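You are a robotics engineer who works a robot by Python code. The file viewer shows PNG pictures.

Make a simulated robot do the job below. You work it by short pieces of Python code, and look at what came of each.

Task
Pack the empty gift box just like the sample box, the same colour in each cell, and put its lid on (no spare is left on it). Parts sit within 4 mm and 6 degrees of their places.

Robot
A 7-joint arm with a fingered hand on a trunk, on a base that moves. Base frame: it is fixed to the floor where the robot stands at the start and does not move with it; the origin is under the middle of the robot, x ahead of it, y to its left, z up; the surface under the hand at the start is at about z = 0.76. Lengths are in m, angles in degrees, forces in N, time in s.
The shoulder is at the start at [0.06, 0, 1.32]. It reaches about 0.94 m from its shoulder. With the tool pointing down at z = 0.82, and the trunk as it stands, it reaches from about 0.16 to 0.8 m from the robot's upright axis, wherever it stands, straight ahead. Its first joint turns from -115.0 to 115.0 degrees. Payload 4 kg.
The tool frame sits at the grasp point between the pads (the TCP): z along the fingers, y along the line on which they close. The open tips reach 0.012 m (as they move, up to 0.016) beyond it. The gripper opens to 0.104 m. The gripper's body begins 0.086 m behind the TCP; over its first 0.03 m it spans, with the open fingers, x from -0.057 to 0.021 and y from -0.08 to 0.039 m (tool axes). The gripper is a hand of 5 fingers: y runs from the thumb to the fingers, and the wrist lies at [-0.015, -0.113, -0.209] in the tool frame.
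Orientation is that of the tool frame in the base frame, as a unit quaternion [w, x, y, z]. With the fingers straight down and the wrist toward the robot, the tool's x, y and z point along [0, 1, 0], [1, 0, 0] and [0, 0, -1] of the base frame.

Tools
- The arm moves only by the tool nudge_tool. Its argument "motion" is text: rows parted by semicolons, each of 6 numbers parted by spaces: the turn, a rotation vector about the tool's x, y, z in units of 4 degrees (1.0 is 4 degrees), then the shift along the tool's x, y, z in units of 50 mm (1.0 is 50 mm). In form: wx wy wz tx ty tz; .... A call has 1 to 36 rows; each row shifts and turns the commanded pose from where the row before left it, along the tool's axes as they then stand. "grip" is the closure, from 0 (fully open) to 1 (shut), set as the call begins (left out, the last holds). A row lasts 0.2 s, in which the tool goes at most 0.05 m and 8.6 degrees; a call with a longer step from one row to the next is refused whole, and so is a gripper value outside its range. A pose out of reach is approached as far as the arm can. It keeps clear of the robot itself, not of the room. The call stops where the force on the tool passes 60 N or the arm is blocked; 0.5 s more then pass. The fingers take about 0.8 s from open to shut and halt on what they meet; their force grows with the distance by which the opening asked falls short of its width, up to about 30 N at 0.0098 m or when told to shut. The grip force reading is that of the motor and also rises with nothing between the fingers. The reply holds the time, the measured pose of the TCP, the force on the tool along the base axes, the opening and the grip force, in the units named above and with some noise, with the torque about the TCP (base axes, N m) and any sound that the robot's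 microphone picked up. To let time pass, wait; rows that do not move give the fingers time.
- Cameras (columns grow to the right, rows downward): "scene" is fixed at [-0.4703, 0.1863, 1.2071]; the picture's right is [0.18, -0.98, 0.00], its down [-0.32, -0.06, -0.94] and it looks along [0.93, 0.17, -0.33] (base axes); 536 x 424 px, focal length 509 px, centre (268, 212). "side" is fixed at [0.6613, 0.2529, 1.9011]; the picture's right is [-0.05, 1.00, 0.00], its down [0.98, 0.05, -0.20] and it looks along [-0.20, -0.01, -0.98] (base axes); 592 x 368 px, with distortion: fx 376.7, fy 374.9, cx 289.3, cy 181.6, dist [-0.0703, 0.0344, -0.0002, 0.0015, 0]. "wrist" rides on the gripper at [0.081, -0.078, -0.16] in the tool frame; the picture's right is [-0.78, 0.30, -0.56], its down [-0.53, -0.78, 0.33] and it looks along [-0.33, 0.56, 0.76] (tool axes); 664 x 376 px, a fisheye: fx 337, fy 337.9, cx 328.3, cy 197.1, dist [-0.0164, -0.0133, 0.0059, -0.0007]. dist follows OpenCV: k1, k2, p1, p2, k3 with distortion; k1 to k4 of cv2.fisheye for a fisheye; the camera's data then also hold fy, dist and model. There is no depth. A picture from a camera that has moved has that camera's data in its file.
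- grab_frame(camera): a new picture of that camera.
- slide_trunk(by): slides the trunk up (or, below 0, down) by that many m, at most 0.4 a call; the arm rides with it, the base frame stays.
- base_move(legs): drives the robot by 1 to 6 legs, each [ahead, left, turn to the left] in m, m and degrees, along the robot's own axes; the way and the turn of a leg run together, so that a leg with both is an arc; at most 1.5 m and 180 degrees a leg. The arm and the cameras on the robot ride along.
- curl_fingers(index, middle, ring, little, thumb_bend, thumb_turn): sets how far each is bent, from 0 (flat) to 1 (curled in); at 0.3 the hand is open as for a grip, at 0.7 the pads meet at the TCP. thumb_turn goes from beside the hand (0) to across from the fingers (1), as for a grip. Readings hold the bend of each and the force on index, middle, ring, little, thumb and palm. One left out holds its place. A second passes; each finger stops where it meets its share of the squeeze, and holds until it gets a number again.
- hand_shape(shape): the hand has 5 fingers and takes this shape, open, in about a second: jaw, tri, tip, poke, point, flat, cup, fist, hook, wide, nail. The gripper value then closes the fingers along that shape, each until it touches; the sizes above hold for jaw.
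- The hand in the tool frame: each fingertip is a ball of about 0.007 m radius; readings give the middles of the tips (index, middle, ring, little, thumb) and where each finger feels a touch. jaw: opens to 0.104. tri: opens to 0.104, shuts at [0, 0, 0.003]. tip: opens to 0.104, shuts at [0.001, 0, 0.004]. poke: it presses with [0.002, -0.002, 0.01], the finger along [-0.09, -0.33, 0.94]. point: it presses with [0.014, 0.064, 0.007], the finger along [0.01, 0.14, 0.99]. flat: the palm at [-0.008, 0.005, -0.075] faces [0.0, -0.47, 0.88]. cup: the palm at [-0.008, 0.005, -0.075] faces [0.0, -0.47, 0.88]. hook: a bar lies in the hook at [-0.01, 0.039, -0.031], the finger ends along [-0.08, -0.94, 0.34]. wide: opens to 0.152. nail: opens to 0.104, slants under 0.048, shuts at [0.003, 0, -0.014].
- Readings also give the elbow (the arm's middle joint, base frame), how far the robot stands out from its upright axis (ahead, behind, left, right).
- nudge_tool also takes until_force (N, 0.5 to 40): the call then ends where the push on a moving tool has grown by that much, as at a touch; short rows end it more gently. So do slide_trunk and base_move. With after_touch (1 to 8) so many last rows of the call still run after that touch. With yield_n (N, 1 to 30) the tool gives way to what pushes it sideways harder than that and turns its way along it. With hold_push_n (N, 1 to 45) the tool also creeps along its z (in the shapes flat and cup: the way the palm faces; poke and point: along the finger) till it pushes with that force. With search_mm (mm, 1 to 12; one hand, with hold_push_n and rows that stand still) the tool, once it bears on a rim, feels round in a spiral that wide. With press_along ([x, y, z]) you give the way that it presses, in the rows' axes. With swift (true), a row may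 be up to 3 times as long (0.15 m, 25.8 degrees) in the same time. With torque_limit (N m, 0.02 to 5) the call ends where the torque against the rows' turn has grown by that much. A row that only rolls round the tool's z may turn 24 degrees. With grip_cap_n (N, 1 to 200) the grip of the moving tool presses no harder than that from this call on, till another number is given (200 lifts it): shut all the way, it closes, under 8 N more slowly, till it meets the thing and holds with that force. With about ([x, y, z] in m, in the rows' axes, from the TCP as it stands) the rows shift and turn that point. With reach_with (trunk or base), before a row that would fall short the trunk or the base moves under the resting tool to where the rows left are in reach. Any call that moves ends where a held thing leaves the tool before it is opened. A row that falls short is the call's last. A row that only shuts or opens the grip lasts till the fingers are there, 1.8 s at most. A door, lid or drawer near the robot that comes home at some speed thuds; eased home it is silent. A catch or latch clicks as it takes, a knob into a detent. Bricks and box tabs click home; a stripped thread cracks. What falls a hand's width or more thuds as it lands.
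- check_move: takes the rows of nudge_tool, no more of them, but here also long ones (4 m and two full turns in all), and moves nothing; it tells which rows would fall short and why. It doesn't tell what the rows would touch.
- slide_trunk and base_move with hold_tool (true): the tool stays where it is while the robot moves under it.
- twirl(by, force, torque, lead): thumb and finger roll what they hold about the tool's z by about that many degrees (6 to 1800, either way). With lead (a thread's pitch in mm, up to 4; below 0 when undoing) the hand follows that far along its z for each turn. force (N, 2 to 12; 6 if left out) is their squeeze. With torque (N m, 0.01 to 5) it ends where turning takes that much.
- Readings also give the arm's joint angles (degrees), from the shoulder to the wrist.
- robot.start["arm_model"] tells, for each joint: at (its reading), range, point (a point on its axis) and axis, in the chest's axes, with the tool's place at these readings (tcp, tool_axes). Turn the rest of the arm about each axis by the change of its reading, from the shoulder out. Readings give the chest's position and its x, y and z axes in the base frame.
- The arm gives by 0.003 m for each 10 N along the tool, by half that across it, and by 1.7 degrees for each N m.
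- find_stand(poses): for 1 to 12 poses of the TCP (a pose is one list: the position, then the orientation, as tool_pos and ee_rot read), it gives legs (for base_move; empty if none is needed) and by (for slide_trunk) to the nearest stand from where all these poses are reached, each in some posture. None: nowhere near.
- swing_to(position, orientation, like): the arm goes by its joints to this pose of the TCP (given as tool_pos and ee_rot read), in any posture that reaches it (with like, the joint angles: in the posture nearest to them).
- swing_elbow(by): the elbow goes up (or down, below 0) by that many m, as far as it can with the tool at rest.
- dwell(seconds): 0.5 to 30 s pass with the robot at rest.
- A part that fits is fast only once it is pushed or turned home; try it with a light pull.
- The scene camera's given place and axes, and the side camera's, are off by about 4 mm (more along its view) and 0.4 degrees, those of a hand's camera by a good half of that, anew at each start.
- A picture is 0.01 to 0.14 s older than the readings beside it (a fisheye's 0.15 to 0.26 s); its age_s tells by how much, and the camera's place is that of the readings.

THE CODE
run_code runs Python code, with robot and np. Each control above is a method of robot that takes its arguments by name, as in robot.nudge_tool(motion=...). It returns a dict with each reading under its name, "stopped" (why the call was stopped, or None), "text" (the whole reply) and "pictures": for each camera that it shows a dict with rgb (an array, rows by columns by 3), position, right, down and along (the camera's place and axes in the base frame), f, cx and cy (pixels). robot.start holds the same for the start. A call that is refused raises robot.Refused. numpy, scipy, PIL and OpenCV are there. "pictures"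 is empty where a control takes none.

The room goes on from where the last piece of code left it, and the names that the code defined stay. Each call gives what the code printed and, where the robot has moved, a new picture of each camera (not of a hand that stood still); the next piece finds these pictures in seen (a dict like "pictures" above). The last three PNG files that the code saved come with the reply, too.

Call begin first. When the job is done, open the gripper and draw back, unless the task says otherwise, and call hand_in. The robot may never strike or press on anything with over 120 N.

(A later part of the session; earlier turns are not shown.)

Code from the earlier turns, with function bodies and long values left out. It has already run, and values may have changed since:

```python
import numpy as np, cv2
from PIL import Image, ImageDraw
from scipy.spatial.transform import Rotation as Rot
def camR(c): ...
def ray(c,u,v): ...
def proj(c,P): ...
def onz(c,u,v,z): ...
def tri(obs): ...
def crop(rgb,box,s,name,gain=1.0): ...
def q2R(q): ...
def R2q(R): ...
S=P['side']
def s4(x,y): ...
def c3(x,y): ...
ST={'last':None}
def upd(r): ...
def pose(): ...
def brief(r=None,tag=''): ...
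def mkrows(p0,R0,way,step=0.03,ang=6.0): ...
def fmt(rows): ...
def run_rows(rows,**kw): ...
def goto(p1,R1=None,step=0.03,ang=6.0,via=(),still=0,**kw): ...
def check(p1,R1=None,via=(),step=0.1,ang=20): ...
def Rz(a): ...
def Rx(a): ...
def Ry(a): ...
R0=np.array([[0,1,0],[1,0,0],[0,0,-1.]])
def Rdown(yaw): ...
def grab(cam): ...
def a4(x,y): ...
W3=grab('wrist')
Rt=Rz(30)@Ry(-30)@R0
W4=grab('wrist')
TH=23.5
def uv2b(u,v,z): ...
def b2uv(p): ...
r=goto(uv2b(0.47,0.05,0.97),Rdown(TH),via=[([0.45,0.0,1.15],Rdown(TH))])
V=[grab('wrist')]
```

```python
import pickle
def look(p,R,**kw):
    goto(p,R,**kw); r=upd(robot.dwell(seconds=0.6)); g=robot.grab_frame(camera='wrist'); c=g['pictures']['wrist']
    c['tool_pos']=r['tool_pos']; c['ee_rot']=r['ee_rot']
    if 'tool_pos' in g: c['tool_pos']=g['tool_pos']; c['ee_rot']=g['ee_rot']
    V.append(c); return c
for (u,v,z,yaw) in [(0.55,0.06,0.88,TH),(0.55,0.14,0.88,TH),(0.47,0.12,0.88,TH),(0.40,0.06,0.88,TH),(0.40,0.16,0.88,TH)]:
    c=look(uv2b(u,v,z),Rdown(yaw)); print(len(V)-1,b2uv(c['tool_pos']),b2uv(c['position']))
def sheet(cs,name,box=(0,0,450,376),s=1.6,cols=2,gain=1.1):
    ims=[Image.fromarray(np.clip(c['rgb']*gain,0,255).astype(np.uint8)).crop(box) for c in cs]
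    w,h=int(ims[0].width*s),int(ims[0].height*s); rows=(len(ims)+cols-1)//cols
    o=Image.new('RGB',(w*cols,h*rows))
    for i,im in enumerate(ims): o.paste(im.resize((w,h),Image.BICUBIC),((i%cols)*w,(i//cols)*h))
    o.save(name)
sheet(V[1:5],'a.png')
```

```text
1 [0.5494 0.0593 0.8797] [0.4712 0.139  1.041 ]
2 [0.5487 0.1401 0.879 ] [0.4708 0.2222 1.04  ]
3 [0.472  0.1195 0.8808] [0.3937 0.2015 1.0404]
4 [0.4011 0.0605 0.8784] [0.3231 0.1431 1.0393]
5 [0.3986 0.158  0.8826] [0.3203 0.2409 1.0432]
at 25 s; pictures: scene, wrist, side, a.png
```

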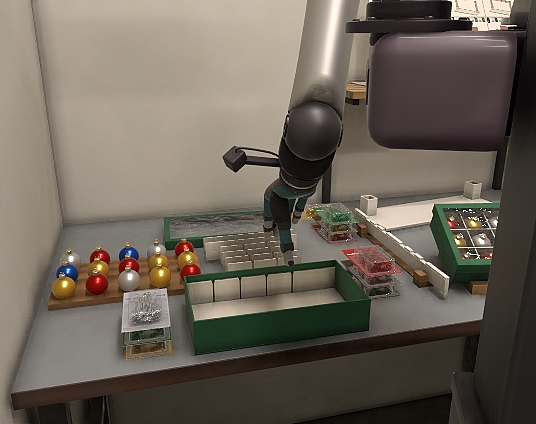

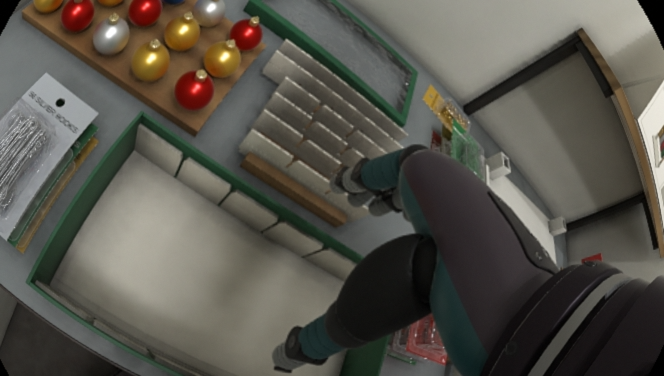

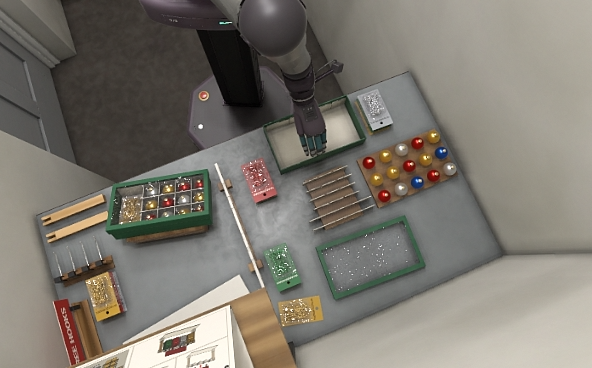

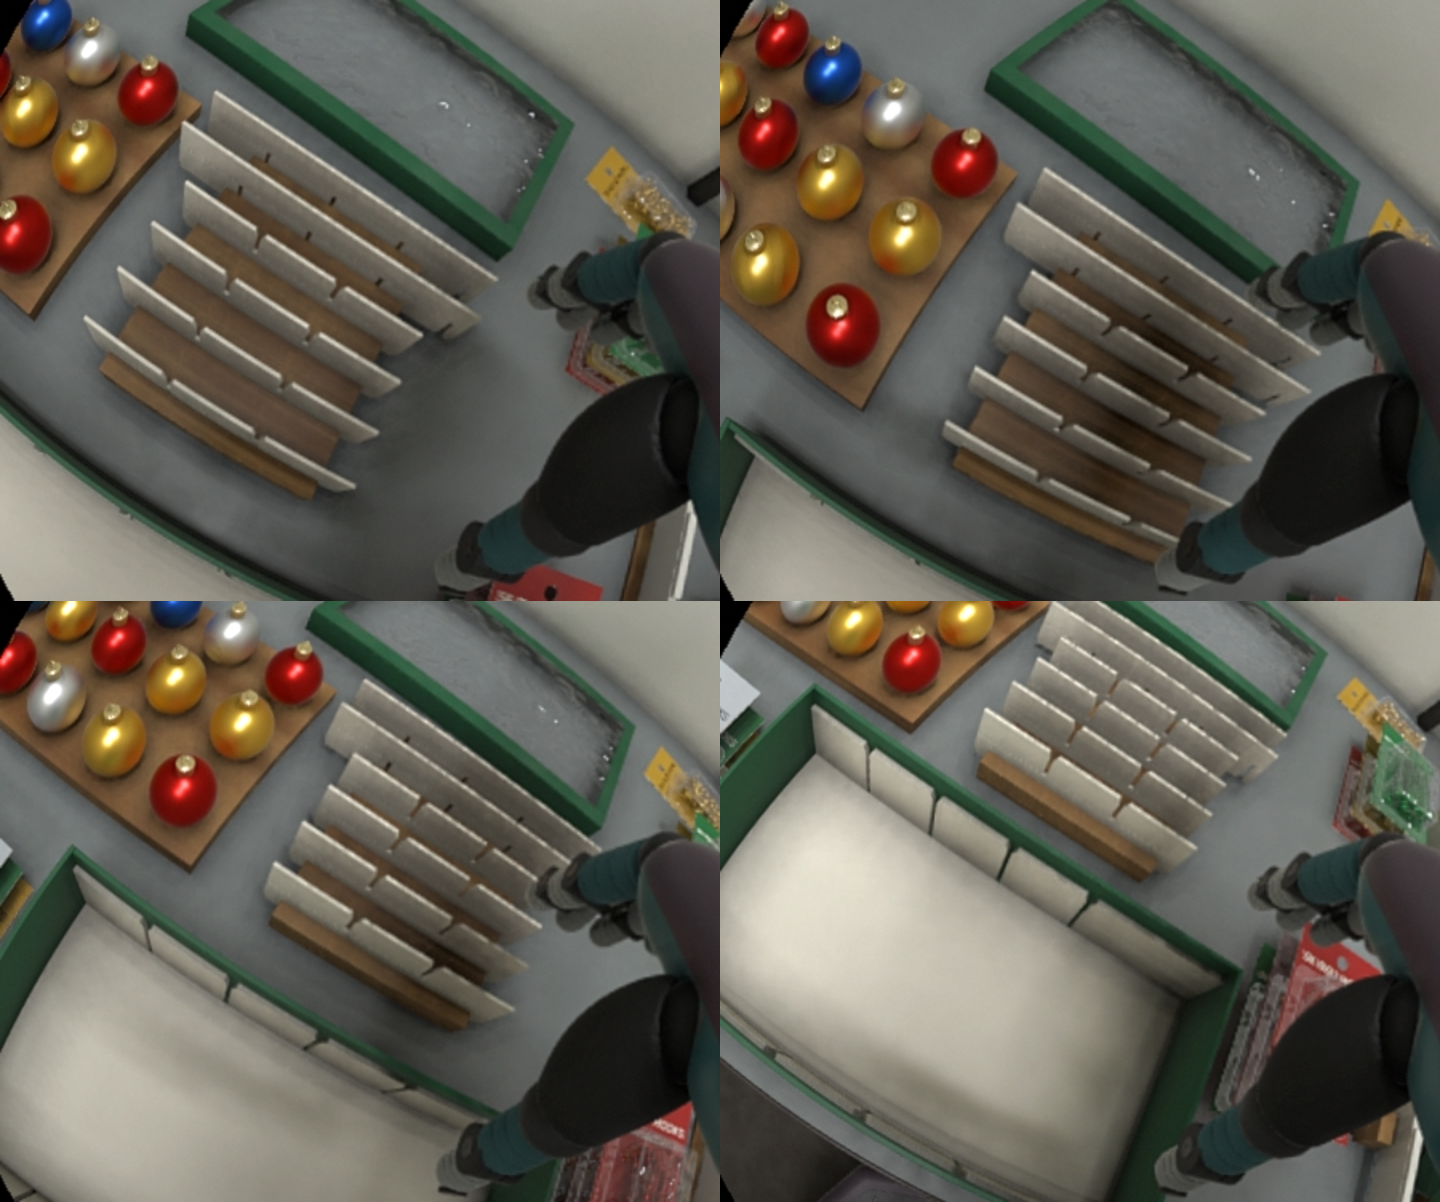

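```python
for nm,(u,v,z) in {'box':(0.38,0.2,0.80),'rack':(0.58,0.17,0.8),'ballfar':(0.63,0.53,0.8),'ballnear':(0.51,0.53,0.8),'lid':(0.79,0.2,0.77),'pack':(0.87,-0.05,0.76)}.items():
    for yaw in (-90,-45,0,45,90):
        t=check(uv2b(u,v,z),Rdown(TH+yaw),via=[(uv2b(0.40,0.16,0.93),Rdown(TH+yaw))])
        print(nm,yaw,t.split('\nfingertips')[0][:260].replace('\n',' | '))
```

```text
box -90 every row is in reach
box -45 every row is in reach
box 0 every row is in reach
box 45 every row is in reach
box 90 every row is in reach
rack -90 every row is in reach
rack -45 every row is in reach
rack 0 every row is in reach
rack 45 every row is in reach
rack 90 every row is in reach
ballfar -90 would fall short: row 8, 9, 10 (row 8: the arm would meet the robot's body; short by 0.053 m and 0.0 degrees; no clear posture reaches the last pose from here; it does with the base 0.212 m ahead and 0.212 to the left and the trunk moved by -0.15; with reach_w
ballfar -45 would fall short: row 7, 8 (row 7: the arm would meet the robot's body; short by 0.07 m and 0.0 degrees; no clear posture reaches the last pose from here; it does with the base 0.141 m ahead and 0.141 to the left and the trunk moved by -0.15; with reach_with t
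ballfar 0 would fall short: row 6 (row 6: the arm would meet the robot's body; short by 0.092 m and 0.0 degrees; no clear posture reaches the last pose from here; it does with the base 0.071 m ahead and 0.071 to the left and the trunk moved by -0.15; with reach_with the
ballfar 45 would fall short: row 8 (row 8: the arm would meet the robot's body; short by 0.065 m and 0.0 degrees; the last pose is in reach with the trunk moved by -0.2 m; with reach_with the robot looks for a place from which the rows are in reach)
ballfar 90 would fall short: row 9, 10 (row 9: the arm would meet the robot's body; short by 0.033 m and 0.0 degrees; no clear posture reaches the last pose from here; it does with the base 0.071 m ahead and 0.071 to the left and the trunk moved by -0.3; with reach_with 
ballnear -90 would fall short: row 8, 9, 10 (row 8: the arm would meet the robot's body; short by 0.012 m and 0.0 degrees; no clear posture reaches the last pose from here; it does with the base 0.0 m ahead and 0.2 to the left and the trunk moved by -0.15; with reach_with 
ballnear -45 would fall short: row 7, 8 (row 7: the arm would meet the robot's body; short by 0.021 m and 0.0 degrees; no clear posture reaches the last pose from here; it does with the base 0.0 m ahead and 0.1 to the left and the trunk moved by -0.15; with reach_with the 
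ballnear 0 would fall short: row 6 (row 6: the arm would meet the robot's body; short by 0.031 m and 0.0 degrees; the last pose is in reach with the trunk moved by -0.05 m; with reach_with the robot looks for a place from which the rows are in reach)
ballnear 45 every row is in reach
ballnear 90 would fall short: row 10 (row 10: the arm would meet the robot's body; short by 0.041 m and 0.0 degrees; the last pose is in reach with the trunk moved by -0.1 m; with reach_with the robot looks for a place from which the rows are in reach)
lid -90 would fall short: row 8, 9, 10 (row 8: the arm would meet the robot's body; short by 0.012 m and 0.0 degrees; no clear posture reaches the last pose from here; it does with the base 0.141 m ahead and 0.141 to the left and the trunk moved by -0.15; with reach_w
lid -45 would fall short: row 7, 8 (row 7: the arm would meet the robot's body; short by 0.014 m and 0.0 degrees; no clear posture reaches the last pose from here; it does with the base 0.071 m ahead and 0.071 to the left and the trunk moved by -0.15; with reach_with 
lid 0 would fall short: row 6 (row 6: the arm would meet the robot's body; short by 0.049 m and 0.0 degrees; the last pose is in reach with the trunk moved by -0.1 m; with reach_with the robot looks for a place from which the rows are in reach)
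lid 45 would fall short: row 8 (row 8: the arm would meet the robot's body; short by 0.066 m and 0.0 degrees; the last pose is in reach with the trunk moved by -0.2 m; with reach_with the robot looks for a place from which the rows are in reach)
lid 90 would fall short: row 9, 10 (row 9: the arm would meet the robot's body; short by 0.056 m and 0.0 degrees; no clear posture reaches the last pose from here; it does with the base 0.2 m ahead and 0.0 to the left and the trunk moved by -0.15; with reach_with the
pack -90 would fall short: row 9, 10, 11 (row 9: the arm is stretched; short by 0.032 m and 0.0 degrees; no clear posture reaches the last pose from here; it does with the base 0.141 m ahead and 0.141 to the left and the trunk moved by -0.15; with reach_with the robot 
pack -45 would fall short: row 8, 9 (row 8: the arm is stretched; short by 0.032 m and 0.0 degrees; no clear posture reaches the last pose from here; it does with the base 0.1 m ahead and 0.0 to the left and the trunk moved by -0.3; with reach_with the robot looks for 
pack 0 would fall short: row 6, 7 (row 6: the arm would meet the robot's body; short by 0.006 m and 0.0 degrees; the last pose is in reach with the trunk moved by -0.35 m; with reach_with the robot looks for a place from which the rows are in reach)
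pack 45 would fall short: row 8, 9 (row 8: the arm is stretched; short by 0.049 m and 0.0 degrees; no clear posture reaches the last pose from here; it does with the base 0.2 m ahead and 0.0 to the left and the trunk moved by -0.15; with reach_with the robot looks for
pack 90 would fall short: row 9, 10, 11 (row 9: joint 4 at its end (1 is at the shoulder); short by 0.038 m and 0.0 degrees; no clear posture reaches the last pose from here; it does with the base 0.2 m ahead and 0.0 to the left and the trunk moved by -0.3; with reach
at 25 s; pictures: scene, wrist, side
```

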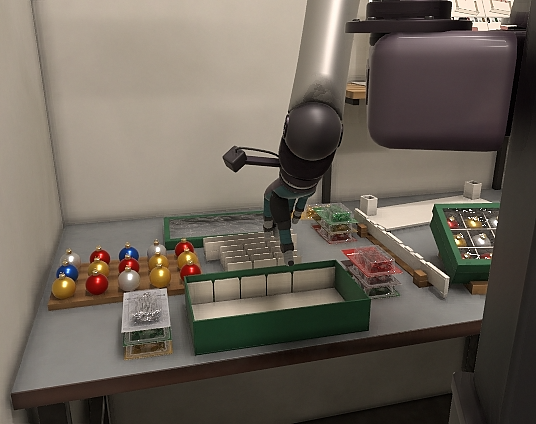

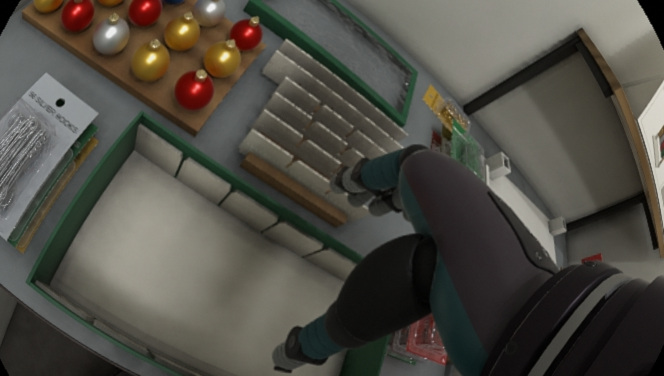

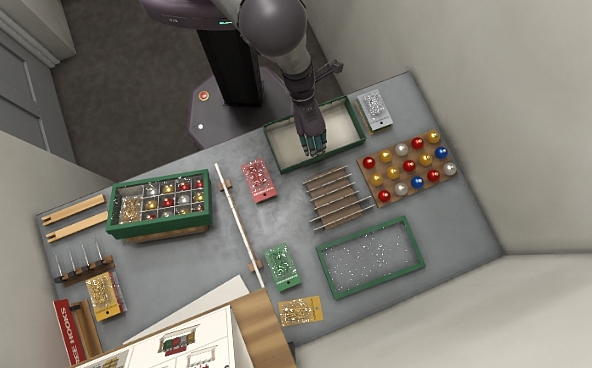

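```python
for (u,v,z,yaw) in [(0.52,0.30,0.90,0),(0.50,0.28,0.90,45),(0.52,0.30,0.90,90),(0.48,0.16,0.89,90),(0.44,0.08,0.88,90),(0.42,0.12,0.88,45),(0.33,0.14,0.89,-45),(0.30,0.16,0.89,-90),(0.44,0.25,0.90,-90),(0.44,0.26,0.90,-45)]:
    c=look(uv2b(u,v,z),Rdown(TH+yaw)); print(len(V)-1,b2uv(c['tool_pos']),b2uv(c['position']),ST['last']['joint angles'],b2uv(ST['last']['elbow']))
sheet(V[6:12],'a.png',s=1.2,cols=3); sheet(V[12:16],'b.png',s=1.4)
pickle.dump(V,open('V.pkl','wb'))
```

```text
6 [0.5209 0.3026 0.8986] [0.4423 0.3845 1.0596] [-50.3, 73.7, 19.6, 86.0, 66.6, -37.5, -46.5] [0.3534 0.1271 1.4161]
7 [0.4991 0.2799 0.9011] [0.3864 0.2845 1.0624] [-32.6, 73.2, 25.7, 94.2, 13.9, -18.5, -49.3] [0.3869 0.03   1.4194]
8 [0.5205 0.2995 0.8989] [0.4406 0.222  1.06  ] [-21.4, 85.4, 42.6, 72.9, -14.4, 22.8, -75.2] [ 0.4049 -0.0347  1.3476]
9 [0.4806 0.1606 0.8877] [0.4013 0.0841 1.0495] [-1.0, 84.7, 41.9, 88.9, -18.0, 19.8, -86.4] [ 0.3773 -0.157   1.3587]
10 [0.4383 0.0799 0.8831] [0.3569 0.0045 1.0445] [12.1, 83.9, 40.2, 98.3, -21.6, 18.2, -92.5] [ 0.3386 -0.2278  1.3635]
11 [0.4205 0.1213 0.8805] [0.308  0.1225 1.0399] [5.0, 84.0, 35.8, 114.1, 0.7, -29.0, -74.0] [ 0.3619 -0.1896  1.3644]
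12 [0.3306 0.1397 0.8895] [0.3331 0.2518 1.0509] [-10.4, 110.5, 58.0, 116.1, 42.9, -107.5, -20.9] [ 0.3746 -0.1004  1.2003]
13 [0.3015 0.1587 0.8908] [0.3792 0.2388 1.0519] [-25.0, 100.2, 58.2, 103.0, 84.0, -97.1, 19.7] [ 0.3998 -0.0151  1.2641]
14 [0.4381 0.2484 0.8998] [0.518  0.33   1.0603] [-36.6, 98.2, 62.9, 70.0, 87.9, -98.7, -4.7] [0.3901 0.0565 1.2765]
15 [0.4406 0.2619 0.8985] [0.4421 0.3759 1.0608] [-35.5, 92.7, 54.9, 86.6, 69.1, -86.5, -27.9] [0.3962 0.0493 1.3116]
at 52 s; pictures: scene, wrist, side, a.png, b.png
```

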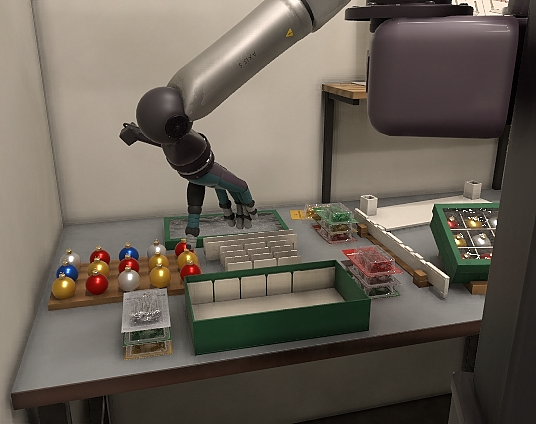

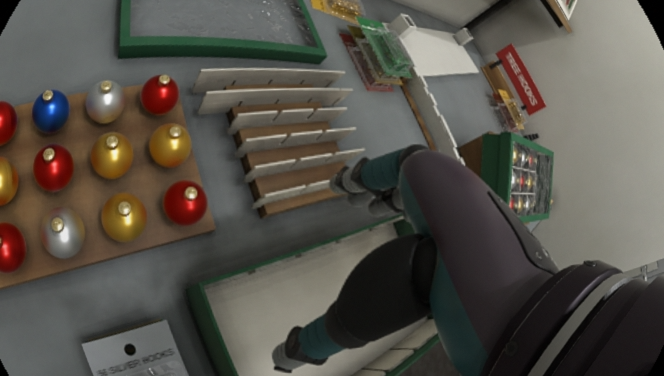

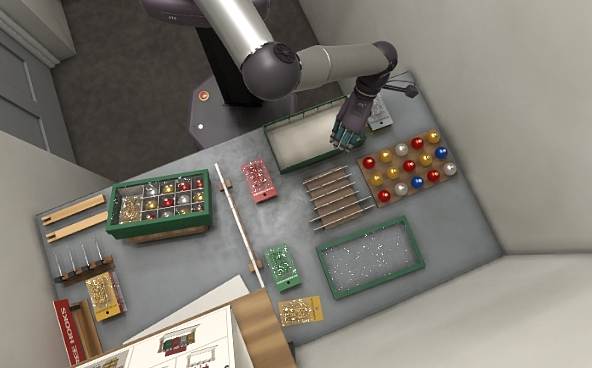

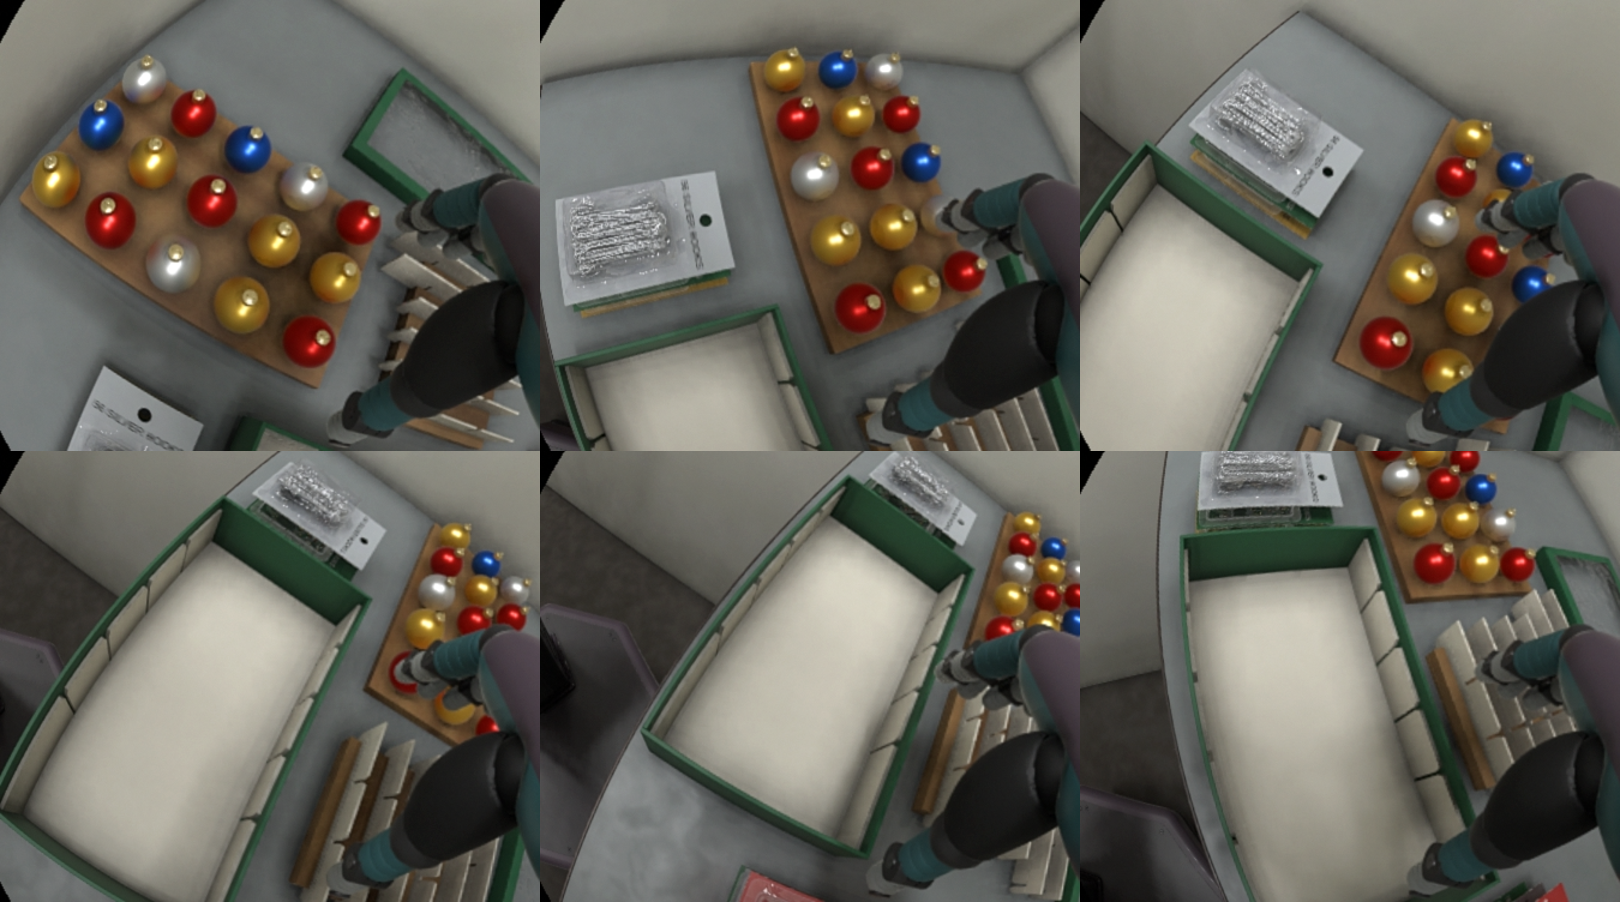

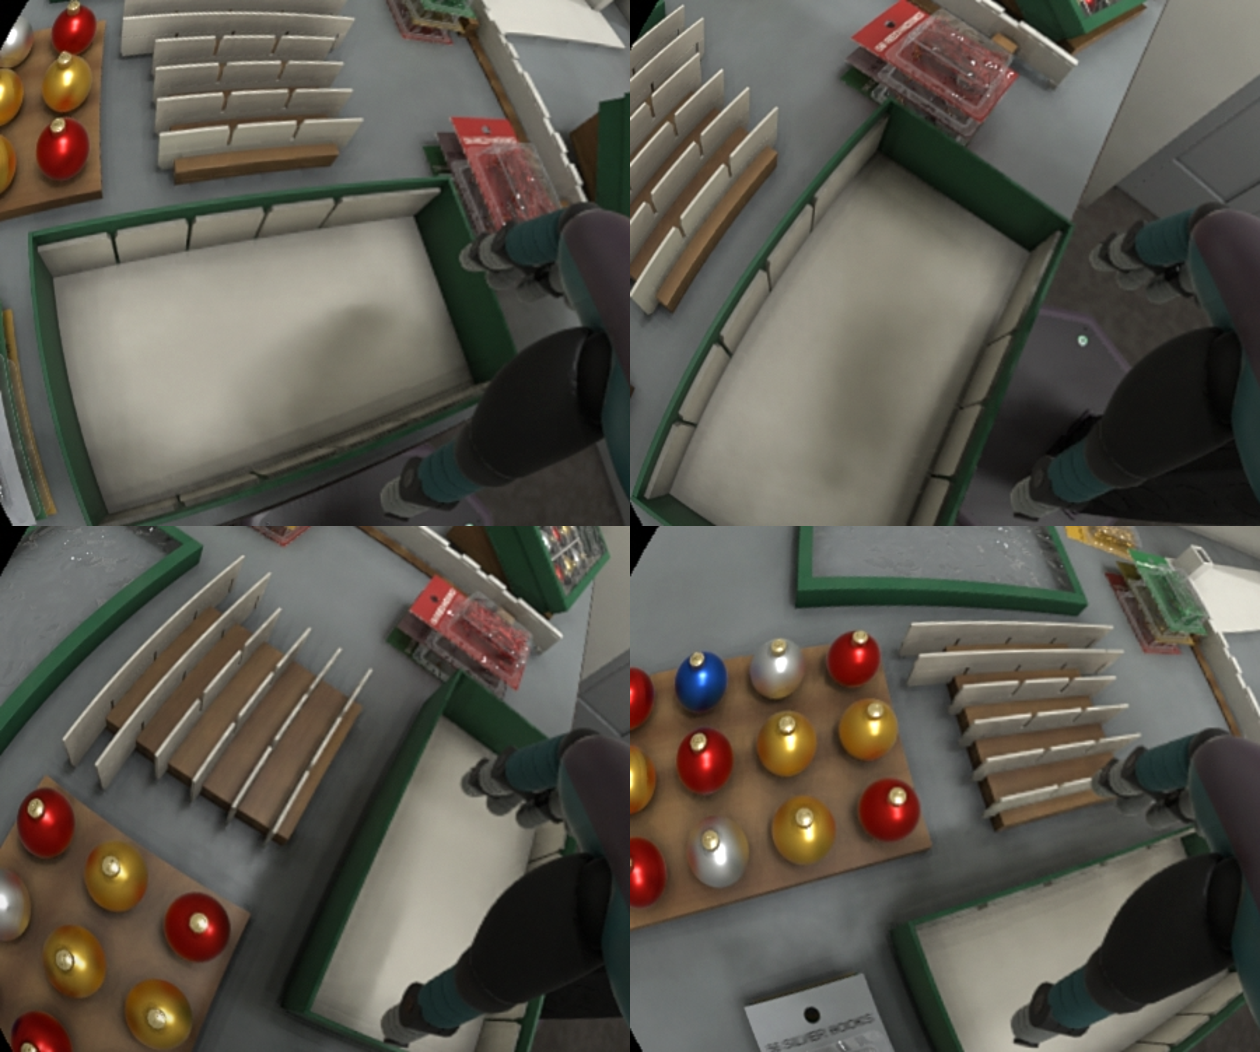

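```python
from scipy.optimize import least_squares
from scipy.ndimage import map_coordinates, gaussian_filter
cols=[['R','G','S','R','G'],['G','G','R','G','B'],['R','S','B','R','S']]
px=[[(555,410),(622,385),(686,358),(750,332),(814,306)],[(587,477),(652,450),(716,423),(783,398),(846,371)],[(617,544),(684,516),(749,489),(814,462),(880,436)]]
B0=np.array([onz(S,*s4(*p),0.781) for row in px for p in row]); BC=[c for row in cols for c in row]
hm=np.zeros((376,664),np.uint8)
cv2.fillPoly(hm,[np.array([(325,180),(345,158),(415,138),(664,138),(664,376),(265,376),(270,335),(320,300),(350,250),(385,228),(340,205)])],1)
yy,xx=np.mgrid[:376,:664]; hm[np.hypot(xx-328.3,yy-197.1)>338]=1
def corr(c,e,pv=None):
    R=camR(c); d=dict(c)
    t=e[3:6]; w=e[:3]
    if pv is not None: t=t+pv[3:6]; w=w+pv[:3]
    R2=Rot.from_rotvec(w).as_matrix()@R
    d['position']=np.array(c['position'])+R.T@t; d['right'],d['down'],d['along']=R2
    return d
def rays(c,uv):
    uv=np.asarray(uv,float); x=(uv[:,0]-c['cx'])/c['f']; y=(uv[:,1]-c['cy'])/c['fy']; td=np.hypot(x,y); k=c['dist']; t=td.copy()
    for _ in range(10): t=td/(1+k[0]*t**2+k[1]*t**4+k[2]*t**6+k[3]*t**8)
    s=np.sin(t)/np.maximum(td,1e-12)
    return np.stack([s*x,s*y,np.cos(t)],1)
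def sample(img,pts): return np.stack([map_coordinates(img[...,k],[pts[...,1],pts[...,0]],order=1,mode='nearest') for k in range(3)],-1)
def edge_search(img,p,n,w,mask=None,thr=5):
    s=np.arange(-w,w+.01,0.25); pts=p[:,None]+n[:,None]*s[None,:,None]
    a=sample(img,pts+n[:,None]*.6); b=sample(img,pts-n[:,None]*.6); g=np.linalg.norm(a-b,axis=-1)
    i=g.argmax(1); ok=(i>0)&(i<len(s)-1)&(g.max(1)>thr); ii=np.clip(i,1,len(s)-2); ar=np.arange(len(p))
    den=g[ar,ii-1]-2*g[ar,ii]+g[ar,ii+1]; off=0.5*(g[ar,ii-1]-g[ar,ii+1])/np.where(den==0,-1e-9,den)
    q=p+n*(s[ii]+0.25*np.clip(off,-1,1))[:,None]
    H,W=img.shape[:2]; ok&=(q[:,0]>3)&(q[:,0]<W-4)&(q[:,1]>3)&(q[:,1]<H-4)
    if mask is not None: ok&=mask[np.clip(q[:,1].astype(int),0,H-1),np.clip(q[:,0].astype(int),0,W-1)]==0
    return q,ok
def outline(c,X,r,n=48):
    d=X-np.array(c['position']); L=np.linalg.norm(d); d/=L; a=np.cross(d,[0,0,1.]); a/=np.linalg.norm(a); b=np.cross(d,a)
    th=np.linspace(0,2*np.pi,n,endpoint=False); e=np.cos(th)[:,None]*a+np.sin(th)[:,None]*b; al=np.arcsin(r/L)
    p=proj(c,np.array(c['position'])+d*np.cos(al)+e*np.sin(al)); p2=proj(c,np.array(c['position'])+d*np.cos(al*1.05)+e*np.sin(al*1.05))
    nn=p2-p; nn/=np.linalg.norm(nn,axis=1)[:,None]; return p,nn
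def chroma(rgb):
    f=gaussian_filter(rgb.astype(float),(0.6,0.6,0)); return f
# overlay to check the first guess
def overlay_balls(c,B,r,s=2.5,box=(0,0,450,376)):
    im=Image.fromarray(c['rgb']).crop(box); im=im.resize((int(im.width*s),int(im.height*s)),Image.BICUBIC); d=ImageDraw.Draw(im)
    for X in B:
        p,_=outline(c,X,r)
        for q in p: x,y=(q[0]-box[0]+.5)*s,(q[1]-box[1]+.5)*s; d.ellipse([x-1,y-1,x+1,y+1],fill=(0,255,0))
    return im
overlay_balls(V[6],B0,0.019).save('a.png')
print([b2uv(b) for b in B0])
```

```text
[array([0.5211, 0.2978, 0.781 ]), array([0.5209, 0.3544, 0.781 ]), array([0.5184, 0.4101, 0.781 ]), array([0.5166, 0.4661, 0.781 ]), array([0.5148, 0.5229, 0.781 ]), array([0.5785, 0.3   , 0.781 ]), array([0.5765, 0.3553, 0.781 ]), array([0.5743, 0.4105, 0.781 ]), array([0.5744, 0.468 , 0.781 ]), array([0.5719, 0.5239, 0.781 ]), array([0.6343, 0.3009, 0.781 ]), array([0.6325, 0.3575, 0.781 ]), array([0.6309, 0.413 , 0.781 ]), array([0.6293, 0.4691, 0.781 ]), array([0.6287, 0.5264, 0.781 ])]
at 52 s; pictures: a.png
```

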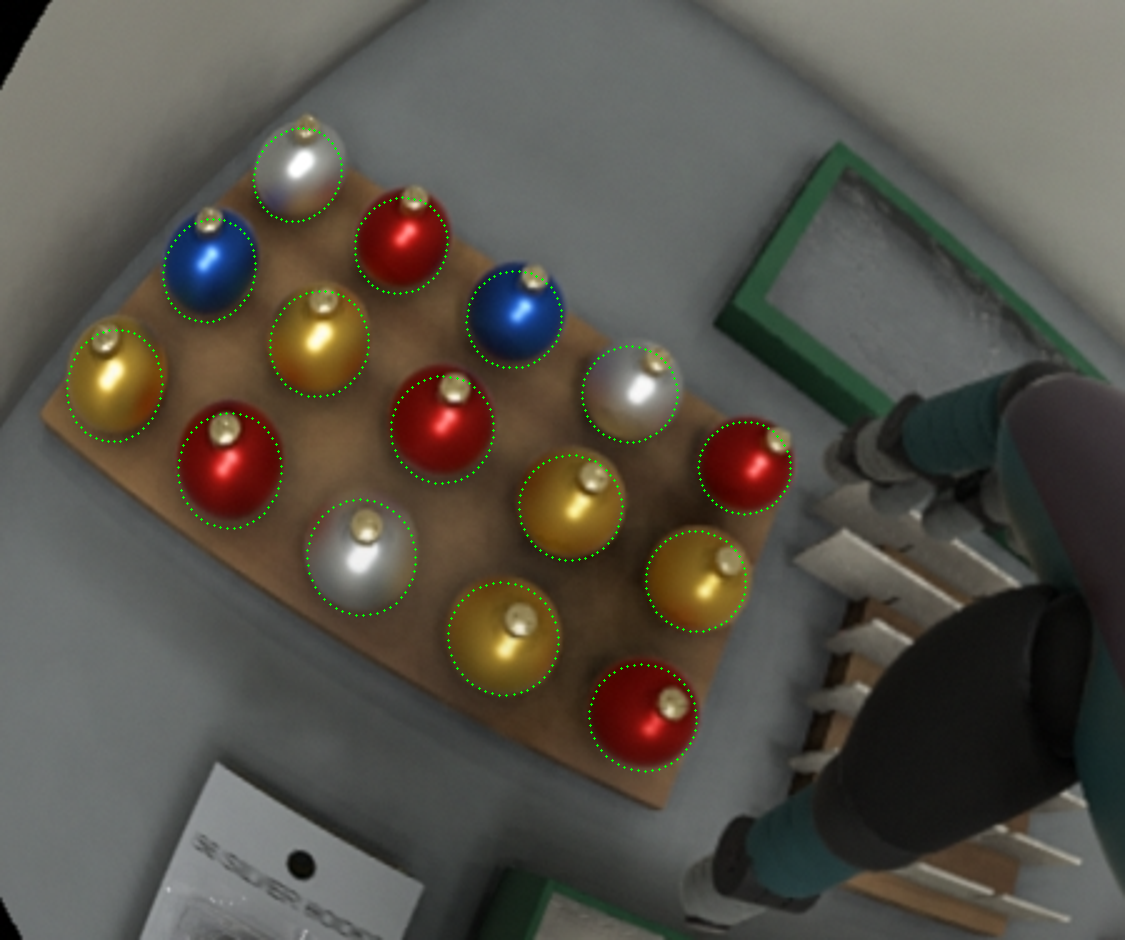

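```python
IM=[chroma(c['rgb']) for c in V]
def collect(Vs,IMs,B,r,e,PV,w):
    obs=[]
    for vi,c0 in enumerate(Vs):
        c=corr(c0,e,PV[vi]); cp=np.array(c['position'])
        dist=np.linalg.norm(B-cp,axis=1); dirs=(B-cp)/dist[:,None]
        for bi,X in enumerate(B):
            p,n=outline(c,X,r)
            q,ok=edge_search(IMs[vi],p,n,w,hm,thr=8)
            rr=rays(c,q)@camR(c)
            for bj in range(len(B)):
                if bj!=bi: ok&=np.arccos(np.clip(rr@dirs[bj],-1,1))>np.arcsin(r/dist[bj])*1.15
                cap=B[bj]+[0,0,r+0.005]-cp; ok&=np.arccos(np.clip(rr@(cap/np.linalg.norm(cap)),-1,1))>0.010/np.linalg.norm(cap)
            if ok.sum()>=16: obs.append((vi,bi,rays(c,q[ok])))
    return obs
def fit_balls(Vs,IMs,B,r,e,PV,w,fit_e=True):
    obs=collect(Vs,IMs,B,r,e,PV,w); nb=len(B); nv=len(Vs)
    def unpack(x): return x[:3*nb].reshape(nb,3),x[3*nb],x[3*nb+1:3*nb+7],x[3*nb+7:].reshape(nv,6)
    def res(x):
        B_,r_,e_,PV_=unpack(x); cs=[corr(c,e_,PV_[i]) for i,c in enumerate(Vs)]; out=[]
        for vi,bi,rr in obs:
            c=cs[vi]; d=camR(c)@(B_[bi]-c['position']); L=np.linalg.norm(d)
            out.append((np.arccos(np.clip(rr@(d/L),-1,1))-np.arcsin(r_/L))*337)
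        o=np.concatenate(out); o=np.sign(o)*np.sqrt(2*0.4**2*np.log1p((o/0.4)**2/2))/1.0
        return np.r_[o,(PV_[:,:3]/0.001).ravel(),(PV_[:,3:]/0.0003).ravel(),e_[:3]/0.006,e_[3:]/0.003]
    x=np.r_[B.ravel(),r,e,PV.ravel()]
    s=least_squares(res,x,x_scale=0.001,max_nfev=12)
    n=sum(len(o[2]) for o in obs); print('obs',len(obs),n,'rms',np.sqrt(np.mean(s.fun[:n]**2)))
    return unpack(s.x)
B=B0+[0.002,0,0]; r_=0.019; E=np.zeros(6); PV=np.zeros((len(V),6))
for w in (5,3,2):
    B,r_,E,PV=fit_balls(V,IM,B,r_,E,PV,w); print(r_,np.degrees(E[:3]),E[3:]*1000)
print(np.array([b2uv(b) for b in B])); print(np.c_[np.degrees(PV[:,:3]),PV[:,3:]*1000])
overlay_balls(corr(V[6],E,PV[6]),B,r_).save('a.png')
```

```text
obs 128 4184 rms 0.49044338102673
0.019420518616721283 [-0.0352  0.1366  0.1959] [-1.2128 -1.5211 -0.9405]
obs 127 4178 rms 0.4023815592279265
0.01946560431233782 [-0.0729  0.1097  0.2122] [-1.3495 -1.5458 -1.099 ]
obs 127 4273 rms 0.391990919471304
0.0194618898091941 [-0.0711  0.1029  0.2102] [-1.3724 -1.5512 -1.1047]
[[0.5222 0.301  0.7849]
 [0.5206 0.357  0.7847]
 [0.5189 0.4131 0.7844]
 [0.5184 0.4705 0.7824]
 [0.5159 0.5257 0.7843]
 [0.5782 0.3027 0.7841]
 [0.5766 0.3587 0.7843]
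 [0.5759 0.4151 0.784 ]
 [0.5736 0.4709 0.7847]
 [0.5732 0.5282 0.7824]
 [0.6348 0.3044 0.784 ]
 [0.6323 0.3603 0.7847]
 [0.632  0.4167 0.7834]
 [0.6304 0.4731 0.7836]
 [0.6282 0.5289 0.7846]]
[[-0.036   0.0464 -0.0268 -0.0025 -0.0542 -0.2304]
 [-0.0661  0.0261 -0.0597 -0.0337 -0.4444 -0.1336]
 [ 0.0098 -0.0286 -0.0189  0.0063 -0.0992  0.235 ]
 [-0.009   0.0401  0.0026 -0.0985  0.0326 -0.1804]
 [-0.0388  0.0647  0.0173 -0.2186 -0.0612 -0.2213]
 [ 0.0892  0.0548  0.0883 -0.2594  0.5712 -0.1007]
 [ 0.0293  0.0094  0.0963  0.0809  0.343  -0.049 ]
 [ 0.0312 -0.0453 -0.0095  0.1871  0.106   0.0926]
 [-0.0768 -0.0515  0.006   0.2396 -0.3963  0.151 ]
 [ 0.0521 -0.0025 -0.0122 -0.054   0.1973 -0.0046]
 [ 0.0172 -0.0098 -0.0136  0.0156  0.0556  0.0033]
 [ 0.0354 -0.072  -0.047   0.2483  0.0687  0.0093]
 [ 0.038   0.0118  0.0553 -0.0594  0.303  -0.0197]
 [-0.     -0.      0.      0.      0.      0.    ]
 [-0.0527 -0.0026 -0.0422 -0.0634 -0.3187  0.1173]
 [-0.0247 -0.038  -0.0301 -0.0017 -0.3188  0.3201]]
at 52 s; pictures: a.png
```

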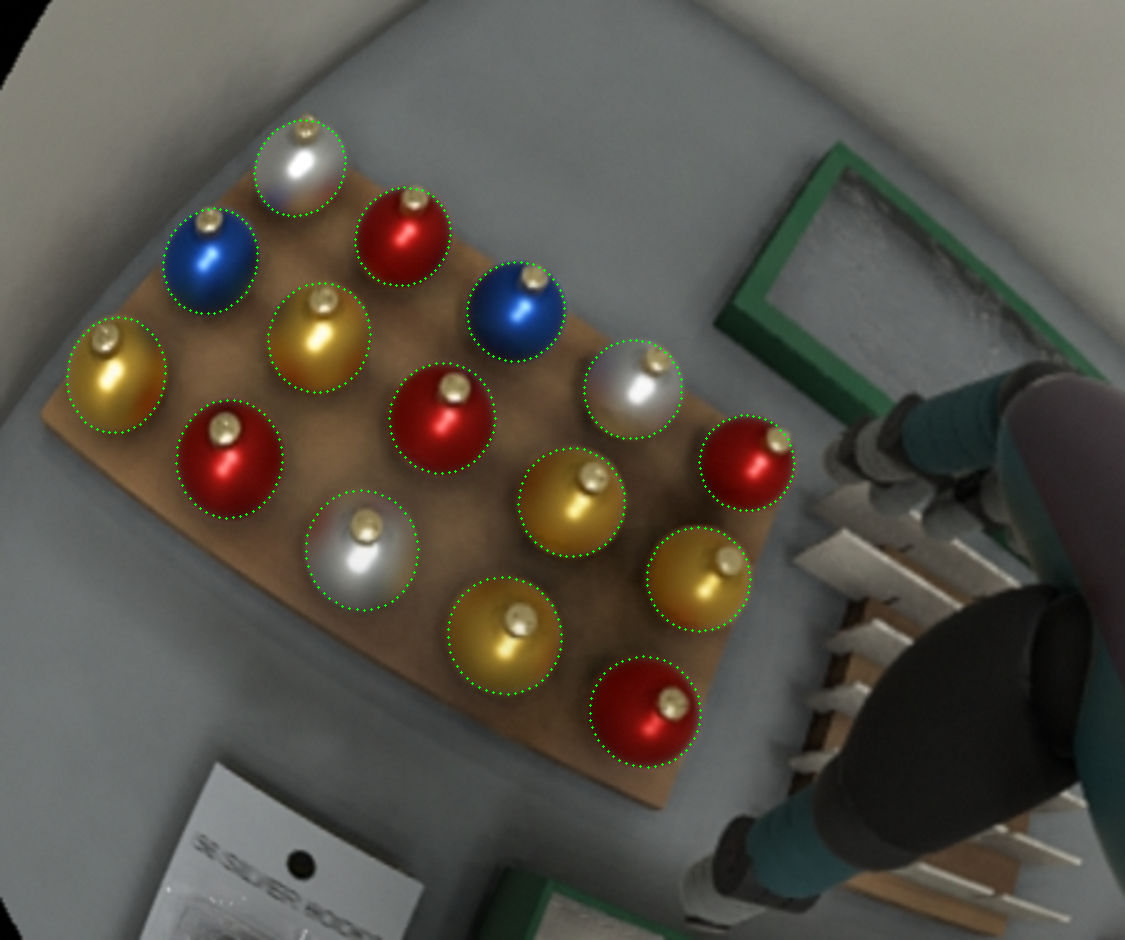

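```python
VC=[corr(c,E,PV[i]) for i,c in enumerate(V)]
def ortho(c,z,ur,vr,res=0.00025,gain=1.2,grid=0.01,plane=None):
    # picture: up = +u, left = +v
    us=np.arange(ur[1],ur[0],-res); vs=np.arange(vr[1],vr[0],-res); U,Vv=np.meshgrid(us,vs,indexing='ij')
    Pp=np.stack([U,Vv,np.full_like(U,z)],-1)@Rz(TH).T; p=proj(c,Pp).astype(np.float32)
    im=cv2.remap(c['rgb'],p[...,0],p[...,1],cv2.INTER_CUBIC); im=Image.fromarray(np.clip(im*gain,0,255).astype(np.uint8))
    if grid:
        d=ImageDraw.Draw(im)
        for u in np.arange(np.ceil(ur[0]/grid)*grid,ur[1],grid):
            y=(ur[1]-u)/res; d.text((0,y-5),'%.0f'%(u*1000),fill=(255,255,0))
            for v in np.arange(np.ceil(vr[0]/grid)*grid,vr[1],grid):
                x=(vr[1]-v)/res; d.ellipse([x-1,y-1,x+1,y+1],fill=(0,255,255))
        for v in np.arange(np.ceil(vr[0]/grid)*grid,vr[1],grid): d.text(((vr[1]-v)/res-8,0),'%.0f'%(v*1000),fill=(255,255,0))
    return im
def stack(ims,name,cols=1):
    w=max(i.width for i in ims); h=max(i.height for i in ims); o=Image.new('RGB',(w*cols,h*((len(ims)+cols-1)//cols)))
    for k,i in enumerate(ims): o.paste(i,((k%cols)*w,(k//cols)*h))
    o.save(name)
def sh(k,x,y,s,cols):
    w,h=int(450*s),int(376*s); return ((x%w+.5)/s-.5,(y%h+.5)/s-.5)
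def T(*o): 
    X,e=tri([(VC[i],*sh(0,x,y,s,0)) for i,x,y,s in o]); return b2uv(X),e
print('box FL',T((3,73,847,1.6),(4,813,684,1.6),(7,778,305,1.2),(8,1322,265,1.2),(12,29,233,1.4),(9,371,599,1.2)))
print('box FR',T((4,1243,970,1.6),(10,868,857,1.2),(12,452,176,1.4),(13,891,100,1.4)))
print('box NL',T((8,1148,143,1.2),(9,224,497,1.2),(10,850,476,1.2),(11,1181,535,1.2)))
print('box NR',T((10,641,735,1.2),(13,1073,220,1.4)))
print('s1 L',T((1,86,317,1.6),(2,946,422,1.6),(3,274,863,1.6),(4,986,709,1.6)))
print('s1 R',T((1,355,487,1.6),(3,514,1010,1.6),(4,1197,846,1.6),(14,371,670,1.4)))
print('l2 L',T((1,217,92,1.6),(2,1046,169,1.6),(3,365,678,1.6),(14,64,740,1.4)))
print('l2 R',T((1,497,279,1.6),(2,1321,352,1.6),(14,244,556,1.4)))
```

```text
box FL (array([0.4526, 0.3158, 0.8143]), [0.75, 1.23, 0.25, 0.45, 0.94, 0.17])
box FR (array([0.4547, 0.0384, 0.8164]), [0.47, 1.19, 1.42, 2.69])
box NL (array([0.3018, 0.3151, 0.8131]), [0.93, 0.32, 0.62, 1.41])
box NR (array([0.3053, 0.0336, 0.8159]), [0.04, 0.08])
s1 L (array([0.5104, 0.2321, 0.8015]), [0.4, 0.43, 0.65, 0.48])
s1 R (array([0.5142, 0.0863, 0.8026]), [0.9, 0.36, 1.19, 0.95])
l2 L (array([0.6497, 0.2617, 0.8025]), [0.82, 0.61, 1.02, 1.16])
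l2 R (array([0.6544, 0.0647, 0.8038]), [0.2, 1.05, 1.01])
at 52 s; pictures: none, as the robot has not moved
```

```python
stack([ortho(VC[14],0.8025,(0.495,0.67),(0.05,0.28),0.0003),ortho(VC[1],0.8025,(0.495,0.67),(0.05,0.28),0.0003),ortho(VC[3],0.8025,(0.495,0.67),(0.05,0.28),0.0003),ortho(VC[15],0.8025,(0.495,0.67),(0.05,0.28),0.0003)],'a.png',2)
stack([ortho(VC[13],0.8145,(0.29,0.47),(0.02,0.33),0.00025),ortho(VC[10],0.8145,(0.29,0.47),(0.02,0.33),0.00025)],'b.png',1)
```

```text
at 52 s; pictures: a.png, b.png
```

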